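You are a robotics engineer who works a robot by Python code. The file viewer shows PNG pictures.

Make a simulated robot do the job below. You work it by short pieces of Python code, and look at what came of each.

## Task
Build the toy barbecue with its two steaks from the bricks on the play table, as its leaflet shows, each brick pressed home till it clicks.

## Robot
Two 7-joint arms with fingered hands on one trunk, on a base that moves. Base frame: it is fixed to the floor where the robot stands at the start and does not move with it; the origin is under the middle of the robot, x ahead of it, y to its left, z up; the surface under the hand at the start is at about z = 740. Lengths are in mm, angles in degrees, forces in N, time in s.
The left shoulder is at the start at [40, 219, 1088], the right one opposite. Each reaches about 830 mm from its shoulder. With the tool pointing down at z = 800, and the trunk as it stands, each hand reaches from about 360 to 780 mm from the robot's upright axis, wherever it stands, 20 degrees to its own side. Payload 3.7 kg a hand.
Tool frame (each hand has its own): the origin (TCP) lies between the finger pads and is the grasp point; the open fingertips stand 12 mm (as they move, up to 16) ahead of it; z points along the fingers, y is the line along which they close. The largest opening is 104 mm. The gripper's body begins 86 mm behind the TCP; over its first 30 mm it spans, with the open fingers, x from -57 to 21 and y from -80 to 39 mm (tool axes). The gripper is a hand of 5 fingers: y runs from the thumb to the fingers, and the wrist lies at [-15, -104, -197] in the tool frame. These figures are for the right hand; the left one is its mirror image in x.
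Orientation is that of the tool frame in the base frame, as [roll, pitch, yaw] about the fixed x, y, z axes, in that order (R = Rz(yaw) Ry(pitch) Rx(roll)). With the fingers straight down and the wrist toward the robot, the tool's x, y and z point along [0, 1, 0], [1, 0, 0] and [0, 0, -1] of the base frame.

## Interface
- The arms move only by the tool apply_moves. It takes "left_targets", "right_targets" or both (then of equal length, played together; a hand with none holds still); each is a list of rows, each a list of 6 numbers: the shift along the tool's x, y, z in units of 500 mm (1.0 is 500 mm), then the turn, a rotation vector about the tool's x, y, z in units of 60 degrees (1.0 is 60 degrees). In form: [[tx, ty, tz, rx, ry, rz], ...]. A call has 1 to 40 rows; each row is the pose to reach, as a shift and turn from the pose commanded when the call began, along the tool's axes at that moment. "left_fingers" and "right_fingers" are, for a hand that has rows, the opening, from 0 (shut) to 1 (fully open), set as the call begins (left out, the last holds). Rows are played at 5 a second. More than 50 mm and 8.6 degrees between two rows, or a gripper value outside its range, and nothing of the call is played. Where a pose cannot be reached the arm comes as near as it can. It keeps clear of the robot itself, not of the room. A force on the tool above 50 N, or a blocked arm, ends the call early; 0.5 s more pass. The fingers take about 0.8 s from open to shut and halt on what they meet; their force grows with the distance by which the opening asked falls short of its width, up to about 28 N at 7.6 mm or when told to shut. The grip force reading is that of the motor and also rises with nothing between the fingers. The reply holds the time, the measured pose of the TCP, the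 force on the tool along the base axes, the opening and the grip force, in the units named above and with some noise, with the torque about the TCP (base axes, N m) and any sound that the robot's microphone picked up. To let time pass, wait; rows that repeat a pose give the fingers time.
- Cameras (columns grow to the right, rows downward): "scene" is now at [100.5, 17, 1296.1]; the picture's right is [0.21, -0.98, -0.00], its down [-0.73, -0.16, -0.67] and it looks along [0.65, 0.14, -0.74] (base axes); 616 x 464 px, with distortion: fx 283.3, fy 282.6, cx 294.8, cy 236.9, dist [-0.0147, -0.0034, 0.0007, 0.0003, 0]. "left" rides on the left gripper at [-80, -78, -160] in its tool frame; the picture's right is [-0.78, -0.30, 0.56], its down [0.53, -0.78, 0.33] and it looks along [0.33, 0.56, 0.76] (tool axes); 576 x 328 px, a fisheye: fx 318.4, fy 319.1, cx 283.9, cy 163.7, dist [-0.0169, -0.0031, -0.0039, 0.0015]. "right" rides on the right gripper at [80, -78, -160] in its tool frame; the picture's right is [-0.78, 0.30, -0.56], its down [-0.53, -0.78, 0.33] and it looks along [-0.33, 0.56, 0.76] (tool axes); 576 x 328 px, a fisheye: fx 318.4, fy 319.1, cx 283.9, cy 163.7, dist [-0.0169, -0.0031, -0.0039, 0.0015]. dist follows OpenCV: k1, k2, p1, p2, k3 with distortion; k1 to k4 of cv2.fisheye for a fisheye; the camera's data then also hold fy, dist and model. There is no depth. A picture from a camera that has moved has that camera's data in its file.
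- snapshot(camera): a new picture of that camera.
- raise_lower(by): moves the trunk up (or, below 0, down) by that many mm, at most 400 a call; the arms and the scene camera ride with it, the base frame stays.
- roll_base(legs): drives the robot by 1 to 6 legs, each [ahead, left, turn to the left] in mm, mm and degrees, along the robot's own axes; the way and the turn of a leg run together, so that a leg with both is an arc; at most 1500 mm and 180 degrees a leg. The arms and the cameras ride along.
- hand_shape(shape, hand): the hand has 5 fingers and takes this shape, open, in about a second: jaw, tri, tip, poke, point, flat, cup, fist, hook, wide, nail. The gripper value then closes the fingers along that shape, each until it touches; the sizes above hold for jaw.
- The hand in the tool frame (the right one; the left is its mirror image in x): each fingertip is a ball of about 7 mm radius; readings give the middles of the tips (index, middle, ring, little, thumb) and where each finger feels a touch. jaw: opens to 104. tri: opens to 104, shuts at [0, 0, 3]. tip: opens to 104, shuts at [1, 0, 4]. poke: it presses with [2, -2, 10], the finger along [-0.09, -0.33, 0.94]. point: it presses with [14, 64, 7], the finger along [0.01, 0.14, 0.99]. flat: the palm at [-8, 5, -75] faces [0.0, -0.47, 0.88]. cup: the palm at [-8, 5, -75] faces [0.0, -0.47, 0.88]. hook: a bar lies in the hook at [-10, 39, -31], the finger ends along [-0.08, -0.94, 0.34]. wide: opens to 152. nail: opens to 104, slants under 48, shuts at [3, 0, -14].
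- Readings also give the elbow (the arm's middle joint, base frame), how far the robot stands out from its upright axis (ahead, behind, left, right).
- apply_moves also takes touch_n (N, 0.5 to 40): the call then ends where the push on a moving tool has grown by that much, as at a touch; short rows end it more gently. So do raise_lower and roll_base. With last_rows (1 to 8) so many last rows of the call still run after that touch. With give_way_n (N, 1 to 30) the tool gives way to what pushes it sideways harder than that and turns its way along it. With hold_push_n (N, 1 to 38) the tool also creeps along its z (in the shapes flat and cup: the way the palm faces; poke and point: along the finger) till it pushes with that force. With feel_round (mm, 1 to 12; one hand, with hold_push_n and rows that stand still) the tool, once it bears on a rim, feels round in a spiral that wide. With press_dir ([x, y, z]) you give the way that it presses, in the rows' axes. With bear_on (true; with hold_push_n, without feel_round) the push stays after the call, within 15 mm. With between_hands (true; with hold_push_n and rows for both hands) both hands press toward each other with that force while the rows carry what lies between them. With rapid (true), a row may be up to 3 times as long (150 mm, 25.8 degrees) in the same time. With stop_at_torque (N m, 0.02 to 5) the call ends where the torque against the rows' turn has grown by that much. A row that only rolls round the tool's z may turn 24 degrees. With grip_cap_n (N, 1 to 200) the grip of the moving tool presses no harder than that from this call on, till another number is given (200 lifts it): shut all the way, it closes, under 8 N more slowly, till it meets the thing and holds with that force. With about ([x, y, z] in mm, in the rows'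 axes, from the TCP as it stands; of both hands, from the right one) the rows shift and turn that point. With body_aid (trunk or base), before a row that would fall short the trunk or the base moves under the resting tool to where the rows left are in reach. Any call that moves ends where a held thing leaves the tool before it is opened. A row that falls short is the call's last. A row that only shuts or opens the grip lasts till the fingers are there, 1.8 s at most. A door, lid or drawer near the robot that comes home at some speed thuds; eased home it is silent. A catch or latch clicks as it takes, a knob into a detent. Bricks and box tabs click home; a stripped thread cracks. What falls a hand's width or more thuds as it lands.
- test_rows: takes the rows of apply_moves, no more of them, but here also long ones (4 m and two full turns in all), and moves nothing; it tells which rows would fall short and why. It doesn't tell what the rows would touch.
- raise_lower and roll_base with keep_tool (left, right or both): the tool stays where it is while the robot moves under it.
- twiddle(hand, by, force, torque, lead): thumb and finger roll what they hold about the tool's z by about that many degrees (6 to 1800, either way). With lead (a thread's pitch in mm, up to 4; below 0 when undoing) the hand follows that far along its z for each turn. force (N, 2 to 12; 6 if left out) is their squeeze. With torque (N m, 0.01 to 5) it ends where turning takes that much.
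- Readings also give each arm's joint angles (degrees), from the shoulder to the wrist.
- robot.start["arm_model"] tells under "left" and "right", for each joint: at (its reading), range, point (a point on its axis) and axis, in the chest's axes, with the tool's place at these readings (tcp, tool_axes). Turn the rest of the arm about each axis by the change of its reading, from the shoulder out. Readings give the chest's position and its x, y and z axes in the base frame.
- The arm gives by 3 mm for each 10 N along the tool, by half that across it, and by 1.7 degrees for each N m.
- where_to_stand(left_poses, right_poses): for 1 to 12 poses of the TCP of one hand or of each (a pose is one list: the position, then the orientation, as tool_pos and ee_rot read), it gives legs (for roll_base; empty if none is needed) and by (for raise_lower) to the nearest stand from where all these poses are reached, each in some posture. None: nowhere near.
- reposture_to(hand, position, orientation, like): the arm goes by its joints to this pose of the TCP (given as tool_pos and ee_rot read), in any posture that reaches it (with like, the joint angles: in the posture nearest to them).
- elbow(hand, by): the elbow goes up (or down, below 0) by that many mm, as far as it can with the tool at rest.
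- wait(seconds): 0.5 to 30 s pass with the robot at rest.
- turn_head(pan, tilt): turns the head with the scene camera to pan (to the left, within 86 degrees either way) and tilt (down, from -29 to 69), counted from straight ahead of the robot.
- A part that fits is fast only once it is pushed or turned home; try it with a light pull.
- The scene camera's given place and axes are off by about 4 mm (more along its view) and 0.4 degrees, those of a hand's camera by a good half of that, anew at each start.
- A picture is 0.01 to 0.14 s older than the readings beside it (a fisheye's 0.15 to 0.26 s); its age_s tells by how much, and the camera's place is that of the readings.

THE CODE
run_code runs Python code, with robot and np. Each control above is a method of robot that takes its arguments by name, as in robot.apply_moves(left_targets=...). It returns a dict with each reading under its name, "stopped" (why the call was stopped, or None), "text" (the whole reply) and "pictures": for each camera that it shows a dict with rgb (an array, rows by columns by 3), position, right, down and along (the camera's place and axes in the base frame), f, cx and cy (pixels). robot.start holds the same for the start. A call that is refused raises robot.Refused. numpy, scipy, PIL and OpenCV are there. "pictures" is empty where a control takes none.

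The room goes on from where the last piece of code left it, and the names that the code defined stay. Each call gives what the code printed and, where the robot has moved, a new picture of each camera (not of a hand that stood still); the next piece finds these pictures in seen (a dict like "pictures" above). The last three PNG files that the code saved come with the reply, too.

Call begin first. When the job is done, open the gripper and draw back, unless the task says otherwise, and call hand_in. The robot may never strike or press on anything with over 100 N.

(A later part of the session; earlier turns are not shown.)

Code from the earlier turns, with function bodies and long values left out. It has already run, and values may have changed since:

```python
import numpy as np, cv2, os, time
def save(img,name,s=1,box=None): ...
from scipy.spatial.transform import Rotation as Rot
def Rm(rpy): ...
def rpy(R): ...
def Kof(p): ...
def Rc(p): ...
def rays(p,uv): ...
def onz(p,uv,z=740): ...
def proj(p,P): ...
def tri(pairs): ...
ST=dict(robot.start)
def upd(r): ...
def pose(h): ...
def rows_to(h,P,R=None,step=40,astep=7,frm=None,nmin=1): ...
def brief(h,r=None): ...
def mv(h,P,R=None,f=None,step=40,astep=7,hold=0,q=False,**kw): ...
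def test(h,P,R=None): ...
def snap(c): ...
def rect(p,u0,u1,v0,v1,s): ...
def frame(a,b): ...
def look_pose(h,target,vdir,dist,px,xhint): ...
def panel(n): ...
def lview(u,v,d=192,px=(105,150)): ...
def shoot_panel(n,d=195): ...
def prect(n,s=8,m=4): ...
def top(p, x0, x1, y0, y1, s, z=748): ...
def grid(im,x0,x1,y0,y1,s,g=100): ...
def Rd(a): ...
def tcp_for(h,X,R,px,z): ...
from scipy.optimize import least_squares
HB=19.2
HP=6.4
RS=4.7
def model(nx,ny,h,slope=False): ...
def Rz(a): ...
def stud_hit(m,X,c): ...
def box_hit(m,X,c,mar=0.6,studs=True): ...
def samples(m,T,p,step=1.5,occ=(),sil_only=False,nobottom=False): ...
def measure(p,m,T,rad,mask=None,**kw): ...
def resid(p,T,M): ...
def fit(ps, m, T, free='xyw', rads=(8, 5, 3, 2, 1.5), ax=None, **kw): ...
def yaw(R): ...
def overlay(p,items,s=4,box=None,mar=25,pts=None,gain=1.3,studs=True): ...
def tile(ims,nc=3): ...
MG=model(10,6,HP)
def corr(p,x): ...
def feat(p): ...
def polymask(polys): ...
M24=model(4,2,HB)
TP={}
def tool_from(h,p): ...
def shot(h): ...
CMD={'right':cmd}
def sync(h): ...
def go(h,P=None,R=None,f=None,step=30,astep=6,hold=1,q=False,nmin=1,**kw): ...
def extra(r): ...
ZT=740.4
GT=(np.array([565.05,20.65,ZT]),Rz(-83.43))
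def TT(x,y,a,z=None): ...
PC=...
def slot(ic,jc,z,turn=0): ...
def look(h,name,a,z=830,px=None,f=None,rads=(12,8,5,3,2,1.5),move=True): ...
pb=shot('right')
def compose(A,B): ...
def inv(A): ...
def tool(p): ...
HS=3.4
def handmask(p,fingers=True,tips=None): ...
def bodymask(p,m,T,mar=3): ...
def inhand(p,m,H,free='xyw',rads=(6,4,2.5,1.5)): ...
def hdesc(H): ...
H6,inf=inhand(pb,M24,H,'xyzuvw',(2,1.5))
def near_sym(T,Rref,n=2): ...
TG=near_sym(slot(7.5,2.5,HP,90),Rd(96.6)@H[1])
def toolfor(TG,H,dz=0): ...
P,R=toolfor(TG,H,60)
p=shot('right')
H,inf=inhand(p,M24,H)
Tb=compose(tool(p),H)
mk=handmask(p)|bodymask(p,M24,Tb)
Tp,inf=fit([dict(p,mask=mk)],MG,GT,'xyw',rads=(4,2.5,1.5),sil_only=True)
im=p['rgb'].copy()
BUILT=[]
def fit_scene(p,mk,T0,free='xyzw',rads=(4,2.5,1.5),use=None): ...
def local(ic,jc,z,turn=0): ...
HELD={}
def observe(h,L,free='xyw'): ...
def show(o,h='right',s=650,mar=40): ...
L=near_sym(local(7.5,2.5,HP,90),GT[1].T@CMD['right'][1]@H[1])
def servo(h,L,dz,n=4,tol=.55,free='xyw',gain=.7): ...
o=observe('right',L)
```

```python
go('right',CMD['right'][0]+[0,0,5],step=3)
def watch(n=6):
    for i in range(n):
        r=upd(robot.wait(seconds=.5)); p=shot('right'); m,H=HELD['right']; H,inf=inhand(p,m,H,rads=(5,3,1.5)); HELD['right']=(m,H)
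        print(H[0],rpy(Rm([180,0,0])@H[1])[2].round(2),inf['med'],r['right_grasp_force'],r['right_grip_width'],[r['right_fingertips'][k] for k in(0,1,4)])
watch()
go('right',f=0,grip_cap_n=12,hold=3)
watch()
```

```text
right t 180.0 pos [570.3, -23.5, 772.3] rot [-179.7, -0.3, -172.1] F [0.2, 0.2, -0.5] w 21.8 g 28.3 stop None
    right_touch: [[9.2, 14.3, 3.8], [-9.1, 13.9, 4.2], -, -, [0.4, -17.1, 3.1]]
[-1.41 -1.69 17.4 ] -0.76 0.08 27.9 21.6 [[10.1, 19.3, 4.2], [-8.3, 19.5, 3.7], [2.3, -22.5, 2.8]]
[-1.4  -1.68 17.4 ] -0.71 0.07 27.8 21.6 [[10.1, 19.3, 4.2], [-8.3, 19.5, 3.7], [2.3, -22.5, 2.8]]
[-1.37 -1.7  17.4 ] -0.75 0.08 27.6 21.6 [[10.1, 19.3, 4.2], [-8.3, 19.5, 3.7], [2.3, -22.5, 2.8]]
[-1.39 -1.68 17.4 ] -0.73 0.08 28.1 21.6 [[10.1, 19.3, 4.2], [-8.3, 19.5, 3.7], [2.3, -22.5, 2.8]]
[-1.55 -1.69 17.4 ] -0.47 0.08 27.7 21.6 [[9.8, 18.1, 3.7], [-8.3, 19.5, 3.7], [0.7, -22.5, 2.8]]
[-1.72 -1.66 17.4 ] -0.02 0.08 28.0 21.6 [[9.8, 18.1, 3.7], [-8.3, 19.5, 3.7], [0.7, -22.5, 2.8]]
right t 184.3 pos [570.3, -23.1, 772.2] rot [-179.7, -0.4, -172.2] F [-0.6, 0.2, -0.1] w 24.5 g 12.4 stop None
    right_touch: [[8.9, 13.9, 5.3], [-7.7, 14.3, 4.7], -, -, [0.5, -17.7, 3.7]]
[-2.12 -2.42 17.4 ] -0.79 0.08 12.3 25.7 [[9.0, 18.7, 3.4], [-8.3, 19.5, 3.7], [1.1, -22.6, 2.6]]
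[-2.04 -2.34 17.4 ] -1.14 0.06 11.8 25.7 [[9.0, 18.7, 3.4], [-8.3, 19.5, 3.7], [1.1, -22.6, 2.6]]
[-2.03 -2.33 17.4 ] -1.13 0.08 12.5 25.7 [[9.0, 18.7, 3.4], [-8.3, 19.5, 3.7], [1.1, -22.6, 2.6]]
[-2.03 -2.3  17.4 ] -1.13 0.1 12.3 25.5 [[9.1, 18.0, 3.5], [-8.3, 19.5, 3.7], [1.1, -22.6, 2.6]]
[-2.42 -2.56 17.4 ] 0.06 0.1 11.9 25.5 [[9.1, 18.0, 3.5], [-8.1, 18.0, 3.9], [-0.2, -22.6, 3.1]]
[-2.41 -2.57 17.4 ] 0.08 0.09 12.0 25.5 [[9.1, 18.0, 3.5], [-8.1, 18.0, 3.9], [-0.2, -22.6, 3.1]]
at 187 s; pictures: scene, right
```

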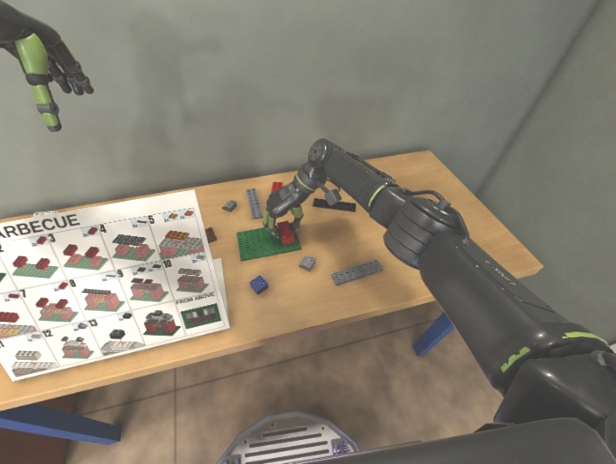

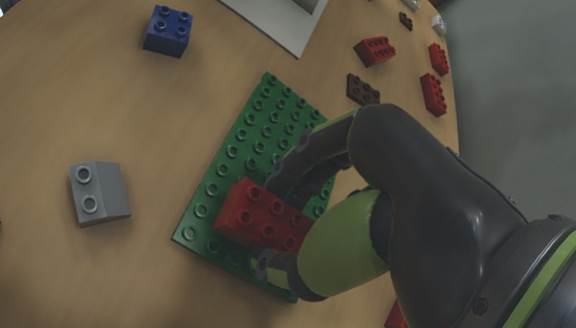

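```python
o=servo('right',L,6.,n=4)
r=go('right',CMD['right'][0]-[0,0,7],step=1,touch_n=4)
o=observe('right',L); save(show(o),'a.png')
```

```text
err(i,j,z) [-0.08  0.9   7.87] rot [-0.1  -0.02  1.61] | H [-2.41 -2.56 17.4 ] 0.1 | plate [566.8   21.49 739.85] -83.55 199 0.13
  err(i,j,z) [ 0.31 -0.3   7.82] rot [-0.16  0.15 -0.19] | H [-2.38 -2.31 17.4 ] 0.08 | plate [566.27  23.29 738.49] -83.61 181 0.09
  err(i,j,z) [0.17 0.45 5.1 ] rot [-0.19  0.16 -0.29] | H [-2.38 -2.33 17.4 ] 0.08 | plate [566.79  21.93 739.36] -83.54 172 0.09
right t 190.4 pos [570.1, -23.7, 767.2] rot [-179.7, -0.4, -173.8] F [0.6, -0.5, 2.1] w 25.9 g 11.7 stop stopped in row 5 (right hand): the force on the tool changed by as much as was asked; the commanded pose now lies on the row's line, as far along as the tool got
    right_touch: [[8.5, 14.5, 4.7], [-7.9, 14.2, 4.1], -, -, [0.9, -17.9, 3.4]] | stopped in row 5 (right hand): the force on the tool changed by as much as was asked; the commanded pose now lies on the row's line, as far along as the tool got
  err(i,j,z) [-0.54  0.16  2.74] rot [-0.21  0.14  0.25] | H [-2.2  -2.09 17.4 ] 0.06 | plate [566.07  21.57 741.11] -83.68 172 0.08
at 190 s; pictures: scene, right, a.png
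```

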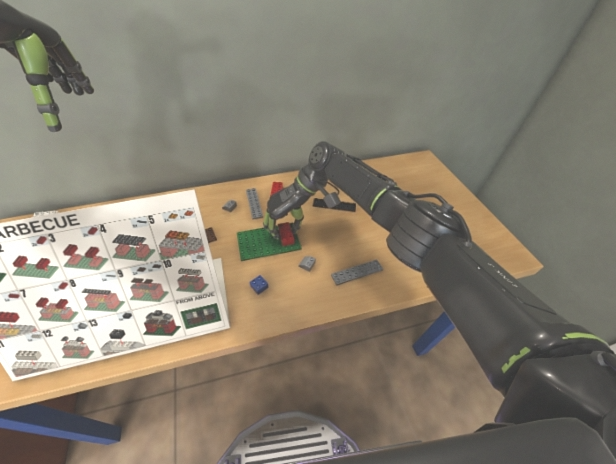

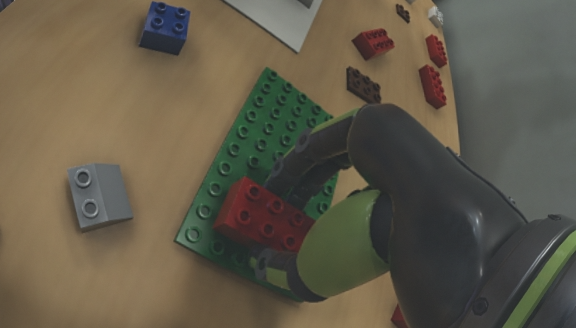

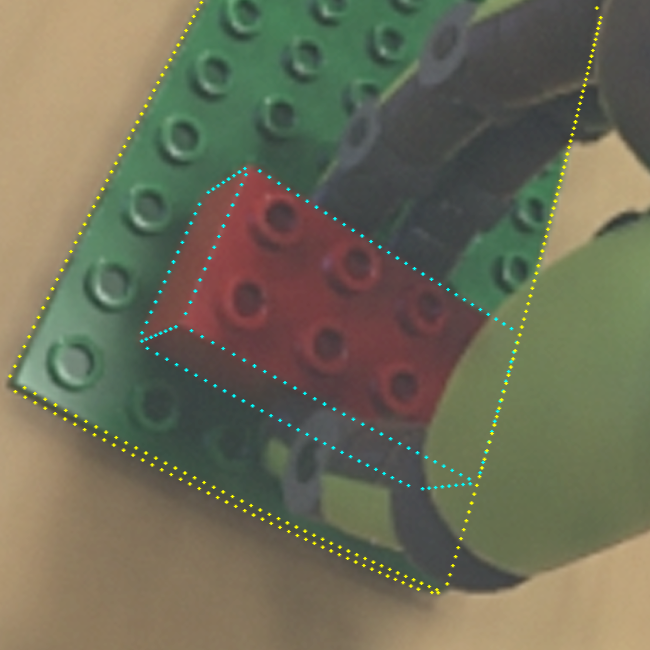

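```python
def push(h,F,n=8,**kw):
    r=upd(robot.apply_moves(**{h+'_targets':[[0]*6]*n},hold_push_n=F,**kw)); sync(h); brief(h,r); print('   ',r.get(h+'_mean force'),r[h+'_wrist_torque'],extra(r)); return r
for F,cap in((8,12),(16,200),(26,200)):
    r=push('right',F,right_fingers=0.,grip_cap_n=cap); o=observe('right',L)
    if 'click' in r['text']: break
save(show(o),'a.png')
```

```text
right t 192.2 pos [569.8, -23.0, 766.2] rot [-179.7, -0.3, -173.3] F [-0.4, -1.4, 7.4] w 26.5 g 11.6 stop None
    [-0.17, -0.98, 6.67] [-0.04, 0.01, -0.02] right_touch: [[8.6, 14.2, 4.0], [-7.8, 13.7, 2.4], -, -, [0.9, -18.0, 2.1]]
  err(i,j,z) [0.91 0.13 3.52] rot [-0.11 -0.04  0.29] | H [-2.33 -1.97 17.4 ] 0.09 | plate [567.3   21.64 738.31] -83.84 169 0.08
right t 194.1 pos [570.1, -23.9, 765.1] rot [-179.7, -0.3, -173.3] F [-1.8, -3.1, 15.5] w 22.3 g 28.0 stop None
    [-2.08, -2.65, 14.39] [-0.07, 0.02, 0.01] right_touch: [[10.0, 14.4, 3.9], [-9.7, 12.6, 3.0], -, -, [0.9, -18.1, 3.2]]
  err(i,j,z) [0.51 0.33 2.43] rot [-0.06 -0.11  0.37] | H [-2.23 -1.55 17.4 ] 0.13 | plate [565.93  22.77 738.17] -83.74 165 0.08
right t 195.8 pos [569.9, -23.5, 761.6] rot [-179.9, -0.2, -173.1] F [-4.2, -4.7, 25.3] w 22.2 g 27.2 stop None
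    [-3.52, -3.84, 23.27] [-0.09, 0.12, 0.07] right_touch: [[9.2, 14.8, 6.1], [-8.8, 12.9, 2.9], -, -, [2.0, -19.4, 3.1]]
  err(i,j,z) [ 0.35  0.37 -0.33] rot [ 0.16 -0.01  0.64] | H [-2.13 -1.57 17.4 ] 0.1 | plate [566.06  22.34 738.02] -83.81 170 0.07
at 196 s; pictures: scene, right, a.png
```

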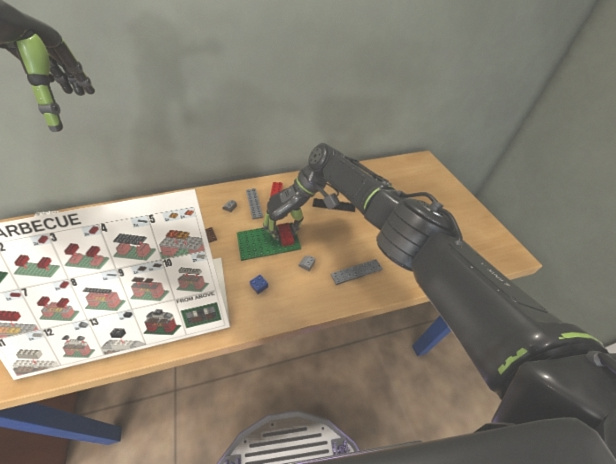

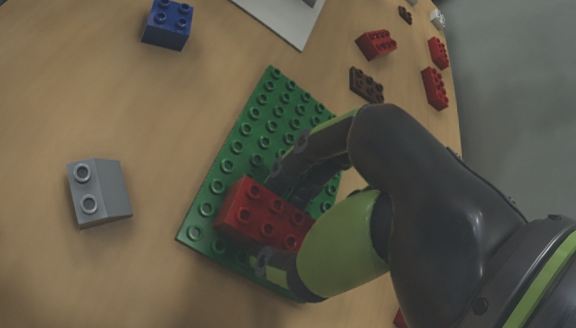

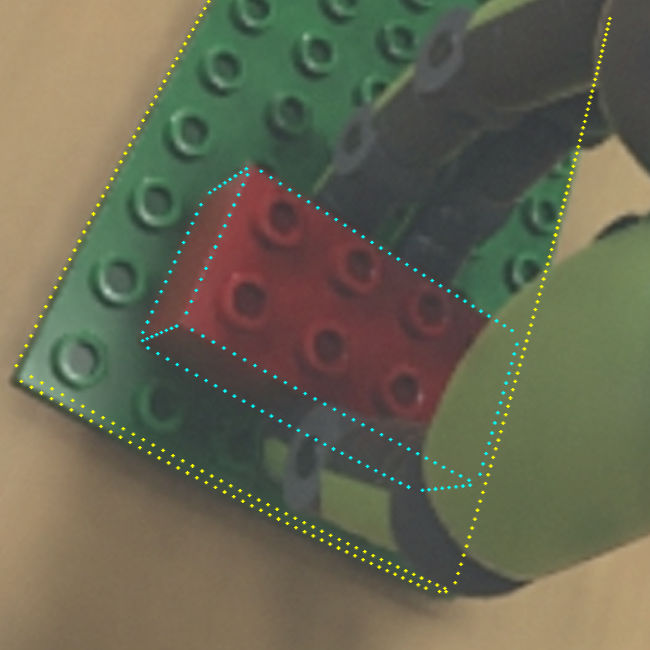

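```python
print(r['text']); print(list(r.keys()))
r=push('right',35,n=10); o=observe('right',L)
save(show(o),'a.png')
```

```text
time: 195.8
left_tool_pos: [537.0, 292.1, 1142.0]
left_ee_rot: [-180.0, 0.1, 90.3]
left_ft_force: [0.0, 0.2, 0.7]
left_mean force: [0.02, -0.2, 0.06]
left_wrist_torque: [0.02, 0.02, 0.0]
left_grip_width: 103.8
left_grasp_force: 0.1
left_shape: jaw
left_fingertips: [[-6.0, 57.4, 2.7], [11.0, 59.0, 4.3], [27.7, 59.5, 0.1], [42.7, 57.1, -18.5], [0.3, -59.1, 1.7]]
left_joint angles: [86.7, 38.4, -41.0, 87.8, 57.2, -107.1, 30.9]
left_elbow: [273.4, 440.3, 1129.2]
right_tool_pos: [569.9, -23.5, 761.6]
right_ee_rot: [-179.9, -0.2, -173.1]
right_ft_force: [-4.2, -4.7, 25.3]
right_mean force: [-3.52, -3.84, 23.27]
right_wrist_torque: [-0.09, 0.12, 0.07]
right_grip_width: 22.2
right_grasp_force: 27.2
right_shape: tri
right_fingertips: [[10.0, 18.3, 3.6], [-9.4, 18.3, 3.1], [-25.2, -3.6, -66.0], [-37.6, -6.2, -70.9], [1.6, -22.7, 3.3]]
right_touch: [[9.2, 14.8, 6.1], [-8.8, 12.9, 2.9], -, -, [2.0, -19.4, 3.1]]
right_joint angles: [68.5, 4.8, -63.5, 24.9, 96.7, -75.7, -86.9]
right_elbow: [319.1, -197.0, 1018.8]
right joints allow a turn about the tool's z of: [180.0, 0.0]
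trunk travel left (down, up): [-365.0, 107.0]
robot x, y, heading: [-20.8, 30.3, -0.0]
stands out: [660.0, 367.0, 486.0, 300.0]
chest position: [-19.6, 29.9, 1127.6]
chest axes: [[1.0, 0.0031, 0.0008], [-0.0031, 1.0, -0.0007], [-0.0008, 0.0007, 1.0]]
head pan, tilt: [-8.0, 49.9]
['stopped', 'text', 'time', 'left_tool_pos', 'left_ee_rot', 'left_ft_force', 'left_mean force', 'left_wrist_torque', 'left_grip_width', 'left_grasp_force', 'left_shape', 'left_fingertips', 'left_joint angles', 'left_elbow', 'right_tool_pos', 'right_ee_rot', 'right_ft_force', 'right_mean force', 'right_wrist_torque', 'right_grip_width', 'right_grasp_force', 'right_shape', 'right_fingertips', 'right_touch', 'right_joint angles', 'right_elbow', "right joints allow a turn about the tool's z of", 'trunk travel left (down, up)', 'robot x, y, heading', 'stands out', 'chest position', 'chest axes', 'head pan, tilt', 'pictures']
right t 198.1 pos [570.2, -23.0, 761.4] rot [-179.9, -0.2, -173.1] F [-6.4, -5.2, 36.5] w 22.6 g 28.1 stop None
    [-5.63, -5.43, 33.94] [-0.17, 0.14, 0.05] right_touch: [[9.1, 15.1, 6.8], [-8.7, 13.3, 3.6], -, -, [3.5, -20.1, 5.0]]
  err(i,j,z) [-1.55  0.64 -1.96] rot [ 0.08 -0.09  0.51] | H [-1.95 -1.96 17.4 ] 0.12 | plate [567.42  22.25 739.23] -83.81 163 0.06
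at 198 s; pictures: scene, a.png
```

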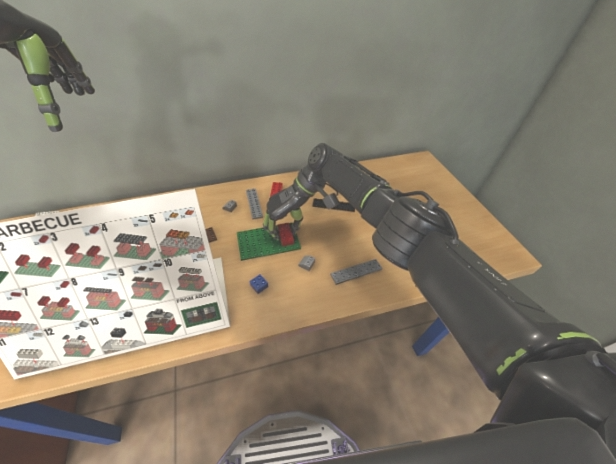

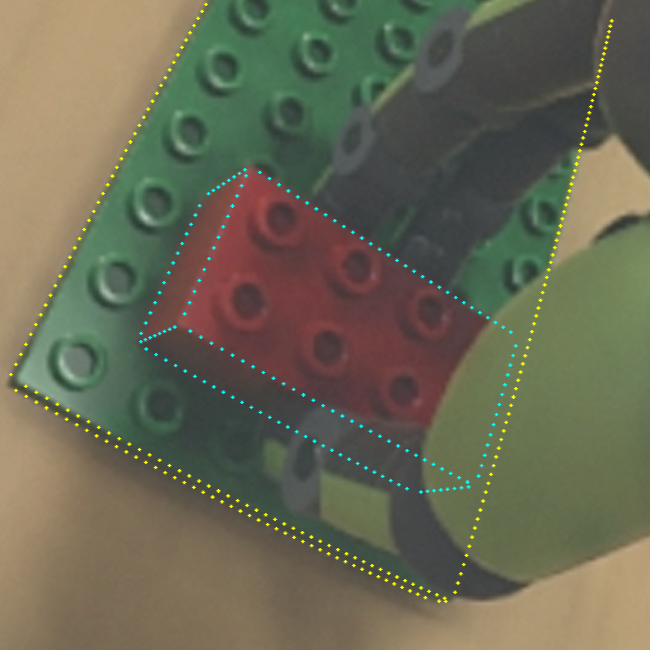

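```python
r=upd(robot.wait(seconds=.6)); brief('right'); print(extra(r))
o=observe('right',L)
r=go('right',f=.45,hold=2)
go('right',CMD['right'][0]+[0,0,50],step=10)
Tb=compose(GT,L)
ps=[]
for a,px,z in((60,(200,110),800),(7,(200,120),800)):
    R=Rd(a); go('right',tcp_for('right',Tb[0],R,px,z),R,hold=3); p=shot('right'); p['mask']=handmask(p); ps.append(p)
ims=[]
for p in ps:
    Tp,inf=fit_scene(p,p['mask']|bodymask(p,M24,Tb),GT); T,inf2=fit([p],M24,compose(Tp,L),'xyzw',rads=(4,2.5,1.5)); 
    D=compose(inv(compose(Tp,L)),T); print(Tp[0],yaw(Tp[1]),'brick rel',D[0],rpy(D[1]),inf2['med'])
    ims.append(overlay(p,[(M24,compose(Tp,L))],s=650,mar=15))
save(tile(ims),'a.png')
```

```text
right t 198.7 pos [570.0, -22.8, 761.3] rot [-179.9, -0.2, -173.1] F [-6.7, -5.9, 35.0] w 22.7 g 28.5 stop None
right_touch: [[8.8, 14.5, 6.8], [-8.6, 13.0, 1.5], -, -, [2.9, -20.0, 5.5]]
  err(i,j,z) [-1.52  0.65 -1.94] rot [ 0.07 -0.08  0.56] | H [-1.95 -1.99 17.4 ] 0.15 | plate [567.45  22.23 739.19] -83.79 166 0.08
right t 201.3 pos [574.6, -21.9, 763.0] rot [-179.8, -0.3, -173.1] F [0.8, -0.4, 0.3] w 46.7 g 0.1 stop None
right t 202.8 pos [570.0, -23.5, 792.5] rot [-179.8, -0.2, -173.6] F [-0.1, -0.4, 0.1] w 46.8 g 0.1 stop None
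right t 205.7 pos [596.3, -126.9, 799.4] rot [-179.7, -0.2, 150.1] F [0.3, 0.4, -0.2] w 46.8 g 0.1 stop None
right t 208.1 pos [514.5, -102.4, 800.8] rot [179.8, -0.1, 97.0] F [0.4, 0.3, -0.4] w 46.8 g 0.0 stop None
[563.68  18.71 747.96] -84.06879031348524 brick rel [-5.59 -3.62 -8.08] [0.   0.   0.25] 0.1
[566.92  22.61 738.9 ] -84.1064587119304 brick rel [ 0.52 -0.31  1.18] [ 0.    0.   -0.12] 0.07
at 208 s; pictures: scene, right, left, a.png
```

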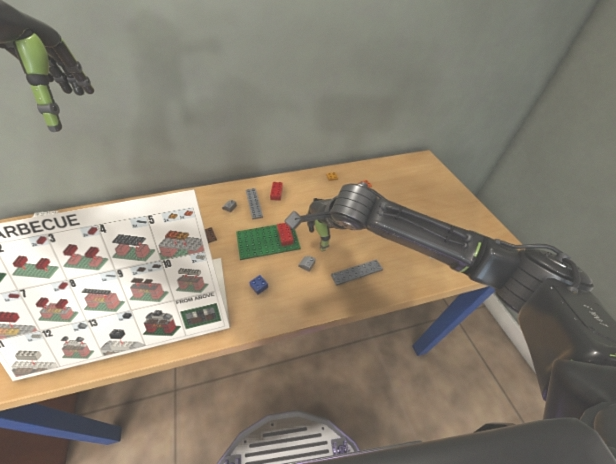

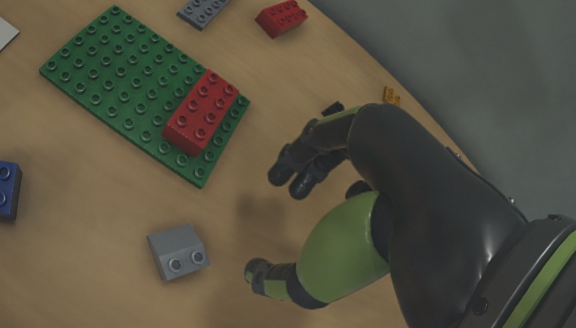

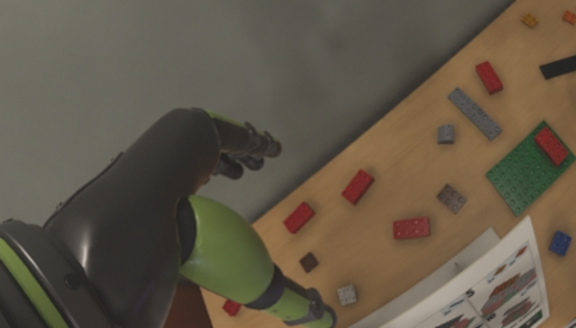

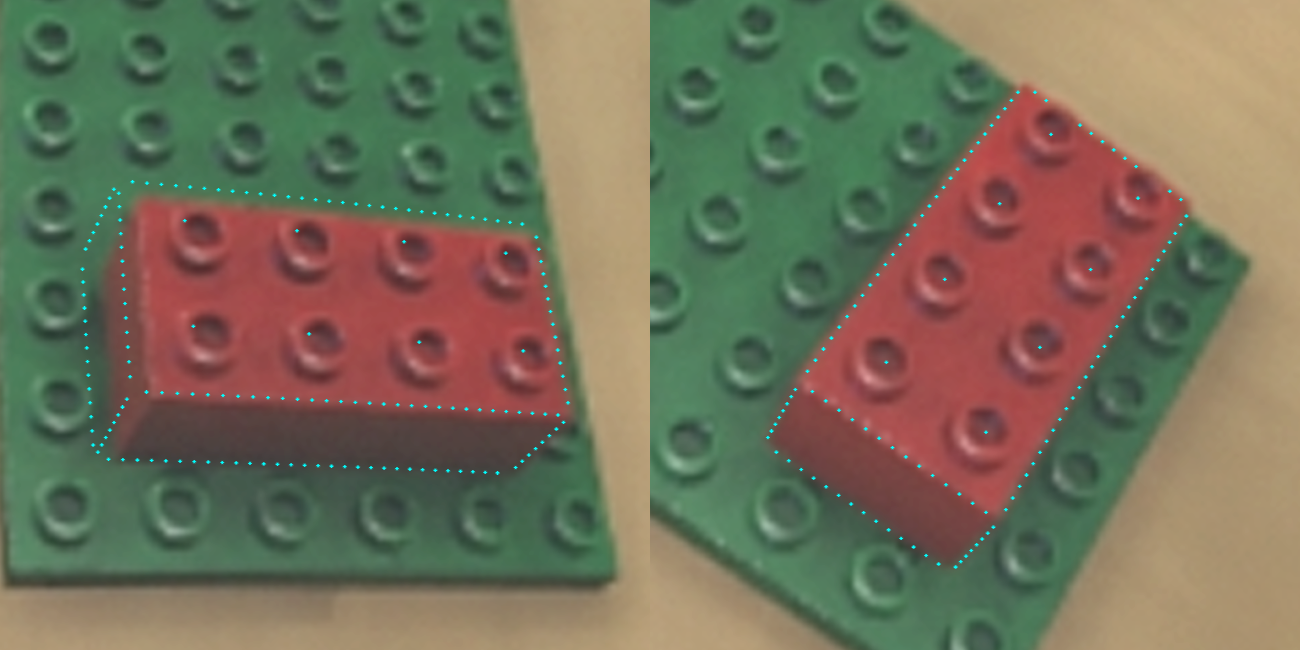

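```python
GT=(np.array([566.3,22.2,ZT]),Rz(-84.1))
ims=[]
for p in ps:
    Tp,inf=fit_scene(p,p['mask']|bodymask(p,M24,compose(GT,L)),GT); T,inf2=fit([p],M24,compose(Tp,L),'xyzw',rads=(4,2.5,1.5)); 
    D=compose(inv(compose(Tp,L)),T); print(Tp[0],yaw(Tp[1]),'brick rel',D[0],rpy(D[1]),inf2['med'])
Tb=compose(GT,L); top_=Tb[0]+[0,0,HB]
go('right',top_+[0,0,35],Rd(60),f=0,grip_cap_n=200,hold=2)
r=go('right',top_+[0,0,5],step=3,touch_n=3); print(TP['right'][0],top_,r['right_fingertips'])
for F in(15,25,35):
    r=push('right',F); print(TP['right'][0],r['right_fingertips'])
    if 'click' in r['text']: break
```

```text
[569.18  22.78 739.28] -84.23092351552066 brick rel [ 0.16 -0.14  0.6 ] [0.   0.   0.42] 0.1
[566.92  22.61 738.9 ] -84.10634567857625 brick rel [ 0.52 -0.31  1.18] [ 0.    0.   -0.12] 0.07
right t 210.8 pos [571.5, -26.7, 799.9] rot [-179.9, 0.1, 149.8] F [-0.3, 0.2, -0.5] w 0.3 g 28.4 stop None
right t 213.0 pos [571.1, -26.2, 781.0] rot [180.0, 0.1, 149.8] F [0.4, -0.5, 0.4] w 0.3 g 27.9 stop stopped in row 9 (right hand): the force on the tool changed by as much as was asked; the commanded pose now lies on the row's line, as far along as the tool got
    stopped in row 9 (right hand): the force on the tool changed by as much as was asked; the commanded pose now lies on the row's line, as far along as the tool got
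[570.78 -24.95 781.22] [571.23 -25.55 766.  ] [[9.5, 0.5, 3.0], [-9.3, 0.5, 1.5], [-25.2, -5.2, -66.0], [-37.0, -5.6, -70.7], [1.2, -0.1, 0.4]]
right t 214.7 pos [572.5, -23.1, 779.5] rot [179.5, 0.0, 149.9] F [-2.3, 0.2, 15.2] w 0.3 g 27.9 stop None
    [-2.27, -0.68, 12.11] [0.08, 0.08, 0.01] 
[572.67 -23.27 779.75] [[9.0, 0.3, 2.8], [-9.3, 0.5, 1.5], [-25.2, -5.2, -66.0], [-37.0, -5.6, -70.7], [0.2, 0.3, 0.5]]
right t 216.6 pos [573.7, -22.5, 780.3] rot [178.9, 0.3, 149.8] F [-3.8, 0.1, 25.1] w 0.3 g 27.8 stop None
    [-4.2, -1.05, 23.09] [0.08, 0.1, -0.04] right_touch: [[6.2, 0.0, 6.5], -, -, -, -]
[573.11 -23.21 779.77] [[8.8, -1.5, 2.0], [-9.3, -1.5, 2.4], [-25.2, -5.2, -66.0], [-37.0, -5.6, -70.7], [0.2, 0.3, 0.5]]
right t 218.4 pos [573.7, -21.9, 778.8] rot [178.8, 0.5, 149.8] F [-6.3, -3.5, 33.9] w 0.3 g 28.0 stop None
    [-5.55, -2.22, 33.19] [-0.03, 0.1, -0.07] heard: click
[572.63 -21.18 779.88] [[8.0, -1.8, 1.6], [-9.3, -1.5, 2.4], [-25.2, -5.2, -66.0], [-37.0, -5.6, -70.7], [0.2, 0.3, 0.5]]
at 218 s; pictures: scene, right, left
```

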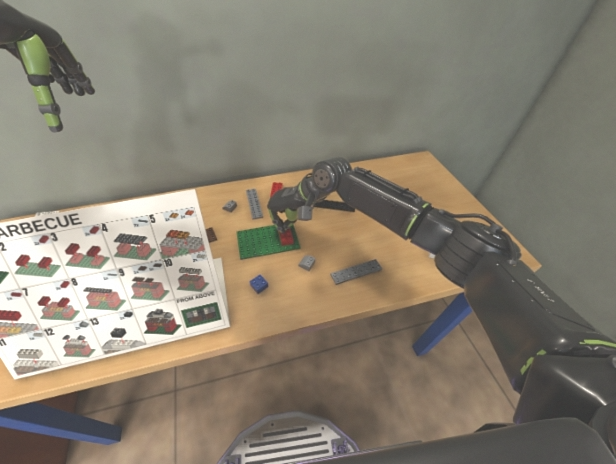

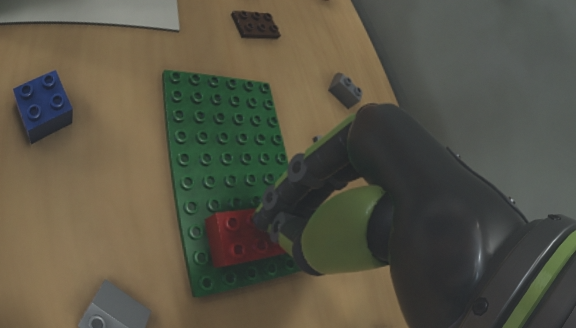

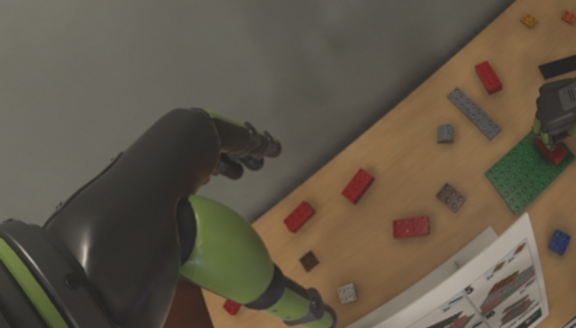

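```python
def retreat(h,dz=45,**kw):
    r=go(h,CMD[h][0]+[0,0,dz],step=8,hold=2,**kw); sync(h); return r
retreat('right')
BUILT.append(('R7',M24,L))
def replate(h='right',a=30,z=None,px=None,rads=(7,4,2.5,1.5),f=None):
    global GT
    top_=max([l[0][2]+m['h'] for n,m,l in BUILT]+[HP])+ZT
    if px is None: px=(165,150) if h=='right' else (403,150)
    R=Rd(a); go(h,tcp_for(h,GT[0]+[0,0,(top_-ZT)*.4],R,px,z or max(825,top_+50)),R,hold=3,f=f,q=True); p=shot(h)
    Tp,inf=fit_scene(p,handmask(p),GT,rads=rads); print('plate',Tp[0],round(yaw(Tp[1]),2),inf,'shift',Tp[0][:2]-GT[0][:2])
    GT=(np.r_[Tp[0][:2],ZT],Tp[1]); return p,Tp
def showall(p,Tp,s=650):
    items=[(MG,Tp)]+[(m,compose(Tp,l)) for n,m,l in BUILT]
    uv=np.vstack([proj(p,np.array([e[0] for e in m['E']])@T[1].T+T[0]) for m,T in items]); c=(uv.min(0)+uv.max(0))/2; r=int((uv.max(0)-uv.min(0)).max()/2+8)
    box=(int(c[0])-r,int(c[1])-r,int(c[0])+r,int(c[1])+r); im=overlay(p,[],s=s,box=box); k=s/(2*r)
    for i,(m,T) in enumerate(items):
        S=samples(m,T,p,step=3.,occ=items[:i]+items[i+1:])
        if len(S):
            for q in (proj(p,S[:,:3]@T[1].T+T[0])-box[:2])*k: cv2.circle(im,(int(q[0]*8),int(q[1]*8)),7,(0,255,255),-1,cv2.LINE_AA,3)
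    return im
p,Tp=replate(f=.5); ims=[showall(p,Tp,500)]
for a in(79,-11,-101):
    print(a); r=robot.test_rows(right_targets=rows_to('right',PC['R5'][1][0]+[0,0,18],Rd(a),60,12,frm=CMD['right'])); print(r['text'].split('\n')[0])
ims.append(look('right','R5',20))
save(tile(ims),'a.png')
```

```text
right t 220.3 pos [573.3, -24.6, 801.3] rot [-179.9, 0.0, 149.9] F [-0.2, -0.1, -0.7] w 0.3 g 27.5 stop None
plate [567.79  21.81 738.77] -84.08 {'n': 504, 'med': 0.13} shift [ 1.49 -0.39]
79
right hand would fall short: row 3, 4, 5 (row 3: the arm is stretched; short by 20.0 mm and 5.0 degrees; no clear posture reaches the last pose from here; it does with the base 200.0 mm ahead and 0.0 to the left; with body_aid the robot looks for a place from which the rows are in reach)
-11
right hand would fall short: row 3, 4 (row 3: the arm is stretched; short by 8.0 mm and 1.0 degrees; no clear posture reaches the last pose from here; it does with the base 100.0 mm ahead and 0.0 to the left and the trunk moved by -150.0; with body_aid the robot looks for a place from which the rows are in reach)
-101
right hand would fall short: row 7, 8, 9, 10, 11 (row 7: the arm is stretched; short by 21.0 mm and 13.0 degrees; no clear posture reaches the last pose from here; it does with the base 300.0 mm ahead and 0.0 to the left; with body_aid the robot looks for a place from which the rows are in reach)
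right t 224.1 pos [717.5, -89.0, 826.4] rot [-179.9, -0.1, 110.6] F [-0.3, 0.6, 0.3] w 52.1 g 0.0 stop None
    right hand out of reach, approached as far as the arm can: row 6 (row 6: the arm is stretched; short by 10.0 mm and 1.0 degrees)
R5 [756.66 -20.75 740.4 ] -11.5 moved [-0.74 -2.15  0.  ] 124 0.15
at 224 s; pictures: scene, right, left, a.png
```

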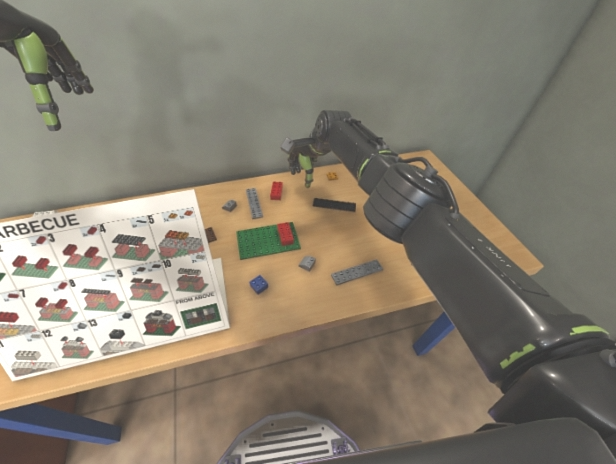

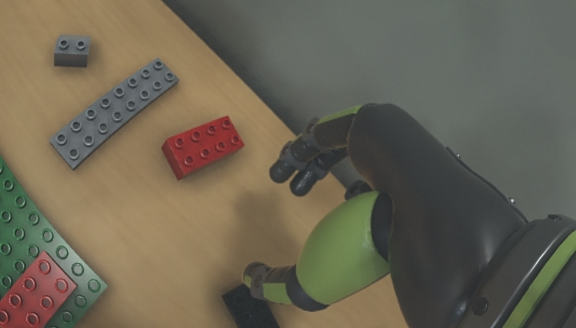

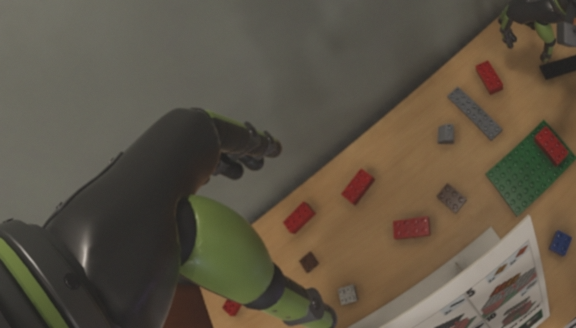

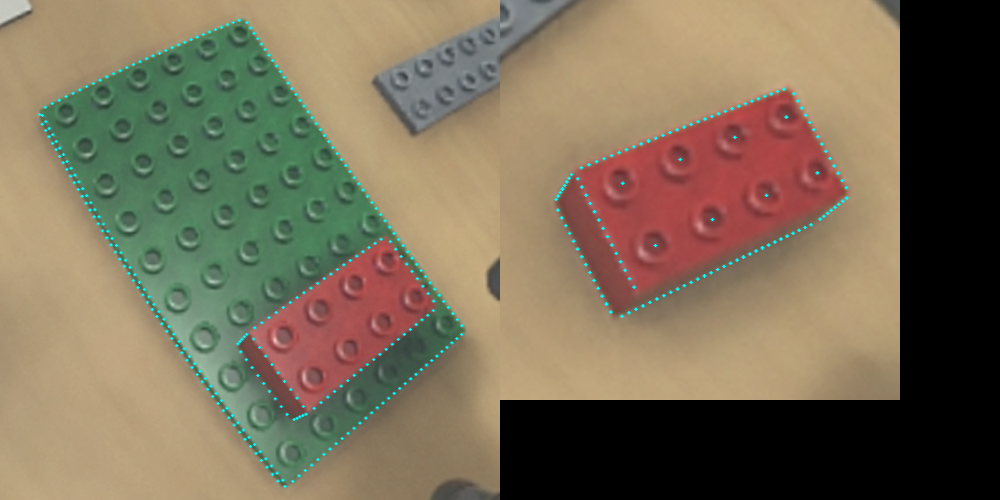

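```python
go('right',[560,-150,900],Rd(20))
upd(robot.turn_head(pan=0,tilt=69)); pd=shot('scene'); save(pd,'a.png',1.5)
AM=robot.start['arm_model']
def chest(): return np.array(ST['chest position'],float),np.array(ST['chest axes'],float).T
def fk(h,q,C=None):
    a=AM[h]; Rt=np.eye(3); t=np.zeros(3); pts=[];axs=[]
    for i in range(7):
        pt=Rt@np.array(a['point'][i])+t; ax=Rt@np.array(a['axis'][i]); ax/=np.linalg.norm(ax); pts.append(pt);axs.append(ax)
        Ri=Rot.from_rotvec(ax*np.radians(q[i]-a['at'][i])).as_matrix(); Rt=Ri@Rt; t=Ri@(t-pt)+pt
    tcp=Rt@np.array(a['tcp'])+t; R=Rt@np.array(a['tool_axes']).T
    c,Rc_=chest() if C is None else C
    return np.array(pts)@Rc_.T+c,Rc_@tcp+c,Rc_@R
for h in('left','right'):
    pts,t,R=fk(h,ST[h+'_joint angles']); print(h,t,ST[h+'_tool_pos'],rpy(R),ST[h+'_ee_rot'],pts[3],ST[h+'_elbow'])
from scipy.spatial import ConvexHull
def prism_pts(V,n=14):
    H_=ConvexHull(V); out=[]
    for s_ in H_.simplices:
        a,b,c=V[s_]; k=int(max(np.linalg.norm(a-b),np.linalg.norm(a-c),np.linalg.norm(b-c))/8)+1
        for i in range(k+1):
            for j in range(k+1-i): out.append(a+(b-a)*i/k+(c-a)*j/k)
    return np.array(out),H_.equations
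from scipy.spatial import cKDTree
LV=np.array([(275,537,741),(334,123,741),(465,562,741),(524,148,741),(417,555,1012),(476,142,1010)],float)
LP,LE=prism_pts(LV); LT=cKDTree(LP)
def dleaf(X):
    X=np.atleast_2d(X); d=LT.query(X)[0]; ins=((X@LE[:,:3].T+LE[:,3])<0).all(1); return np.where(ins,-d,d)
def dwall(X): X=np.atleast_2d(X); return (845-X[:,0]-0.116*X[:,1])*.993
def hand_spheres(h,t,R):
    s=1 if h=='right' else -1
    S=[(80,-78,-160,32),(45,-85,-165,18),(-15,-104,-197,52),(-15,-70,-155,45),(-15,-35,-110,48),(-15,0,-75,45),(-15,30,-50,42),(0,-40,-50,25)]
    S=np.array(S,float); S[:,0]*=s
    return S[:,:3]@R.T+t,S[:,3]
def arm_spheres(h,q,C=None):
    pts,t,R=fk(h,q,C); X=[];r=[]
    for a,b,r0,r1 in((pts[1],pts[3],70,68),(pts[3],pts[5],68,50)):
        for u in np.linspace(0,1,9): X.append(a+(b-a)*u); r.append(r0+(r1-r0)*u)
    Xh,rh=hand_spheres(h,t,R)
    return np.vstack([X,Xh]),np.r_[r,rh]
def clear(h,q=None,C=None):
    X,r=arm_spheres(h,ST[h+'_joint angles'] if q is None else q,C); d=dleaf(X)-r; w=dwall(X)-r
    return round(d.min()),int(d.argmin()),round(w.min())
print(clear('left'),clear('right'))
print(onz(pd,[(300,330)],250),onz(pd,[(300,330)],400))
```

```text
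right t 226.4 pos [556.7, -151.2, 901.2] rot [179.9, 0.0, 109.9] F [0.2, 0.4, -0.3] w 52.1 g 0.1 stop None
left [ 537.28  291.13 1143.34] [539.1, 291.5, 1141.7] [-179.94   -0.01   90.19] [-179.9, 0.1, 90.2] [ 278.44  436.43 1128.13] [274.9, 437.1, 1126.4]
right [ 556.45 -151.34  903.23] [556.4, -151.2, 901.4] [179.76   0.03 110.04] [179.9, 0.0, 110.0] [ 250.79 -398.14 1049.76] [249.1, -398.4, 1049.7]
(125, 8, 198) (220, 18, 230)
[[114.19  11.02 250.  ]] [[106.61  13.63 400.  ]]
at 228 s; pictures: scene, right, a.png
```

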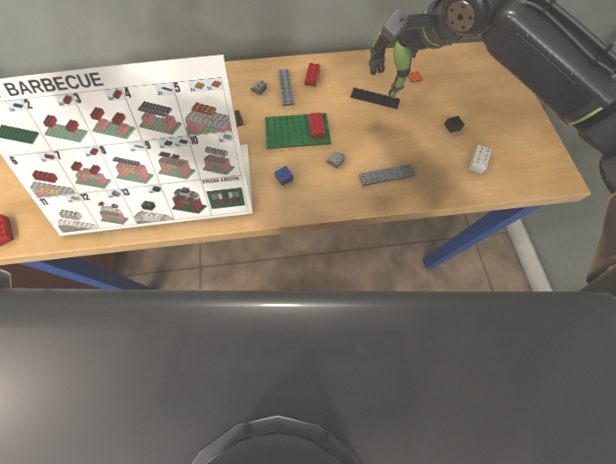

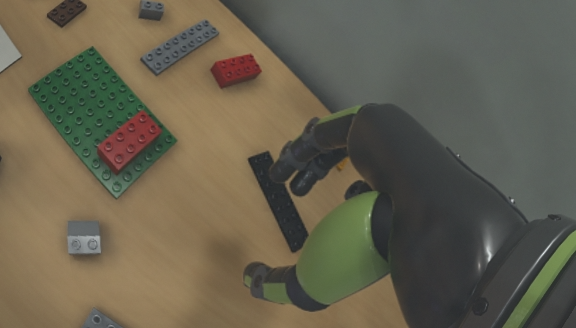

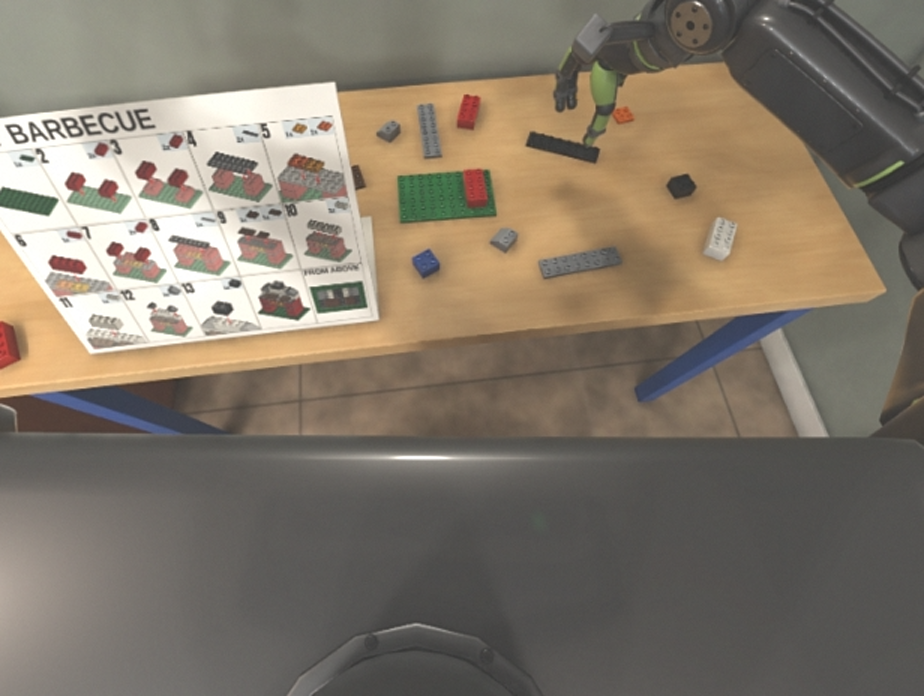

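```python
def tst(h,P,R,frm=None):
    r=robot.test_rows(**{h+'_targets':rows_to(h,P,R,60,10,frm=frm or CMD[h])}); s_=r['text'].split('\n')[0]; print(s_); return s_.startswith('every')
sync('left')
upd(robot.turn_head(pan=-8,tilt=52))
for P,a in(([400,-200,950],130),([380,-250,950],140),([350,-300,950],140)):
    if tst('right',P,Rd(a)): best=(P,a)
PARK=(np.array([-21+230,30+640,1230.]),Rz(55)@Rm([0,-35,0])@Rd(0))
tst('left',*PARK)
go('right',best[0],Rd(best[1]),hold=2); pv=shot('right'); 
X=np.array([[x,30,z] for x in(0,50,100,150,200,250,300) for z in(300,500,740,900)],float)
im=overlay(pv,[],s=2.4,box=(0,0,576,328),pts=X); save(im,'a.png')
```

```text
every row is in reach
every row is in reach
every row is in reach
every row is in reach
right t 233.3 pos [347.4, -301.9, 953.1] rot [-180.0, -0.1, -129.6] F [-0.2, 0.7, 0.5] w 52.1 g 0.2 stop None
at 233 s; pictures: scene, right, a.png
```

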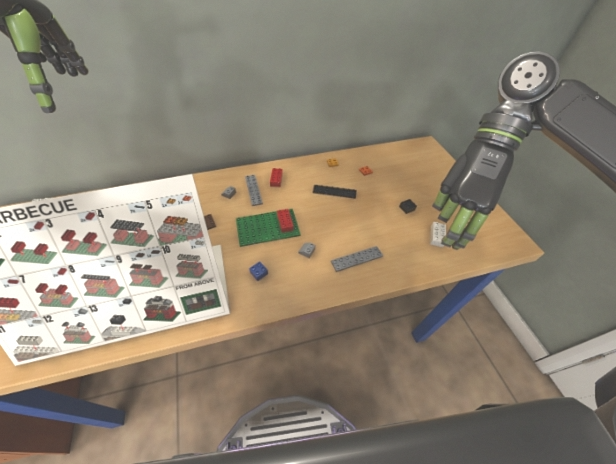

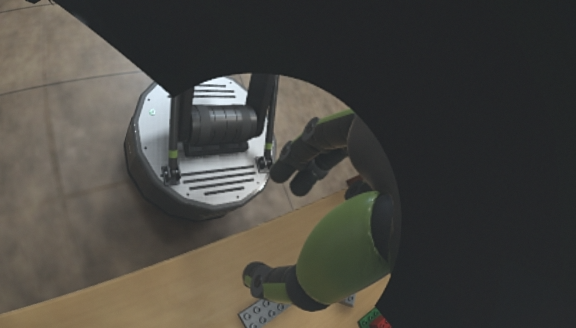

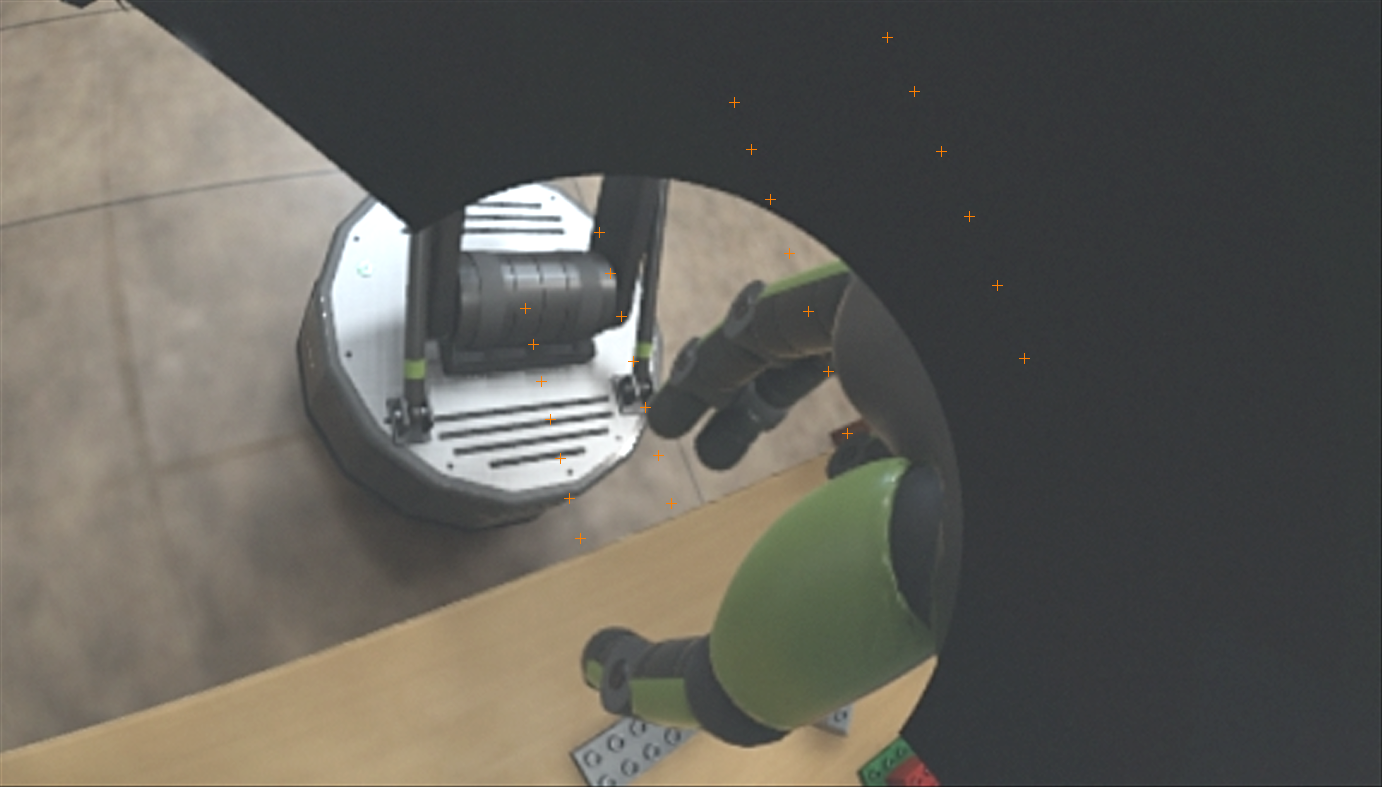

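```python
print(ST['right_joint angles'])
go('right',[420,-250,950],Rd(70))
R=Rm([0,28,0])@Rd(85)
if tst('right',[400,-250,950],R): go('right',[400,-250,950],R,hold=2)
print(ST['right_joint angles']); pv=shot('right')
im=overlay(pv,[],s=2.4,box=(0,0,576,328),pts=X); save(im,'a.png')
go('left',*PARK); print(ST['left_joint angles'],ST['left_elbow'],clear('left'))
```

```text
[76.1, 65.2, -66.0, 93.7, 121.7, -113.2, -102.0]
right t 236.3 pos [416.6, -252.3, 951.8] rot [-179.9, 0.2, 160.3] F [-0.4, 0.3, -1.2] w 52.1 g 0.1 stop None
every row is in reach
right t 238.1 pos [397.9, -252.9, 952.2] rot [-177.3, -28.0, 174.3] F [-0.5, 0.7, -0.4] w 52.1 g 0.0 stop None
[78.3, 55.7, -70.2, 77.9, 125.0, -101.7, -47.0]
left t 242.7 pos [211.7, 669.1, 1231.5] rot [144.8, 0.0, 145.0] F [0.4, -0.7, 0.1] w 103.8 g 0.0 stop None
[95.3, 117.5, -43.4, 118.0, 57.2, -86.8, 40.2] [-113.0, 538.5, 1113.5] (322, 25, 527)
at 243 s; pictures: scene, right, left, a.png
```

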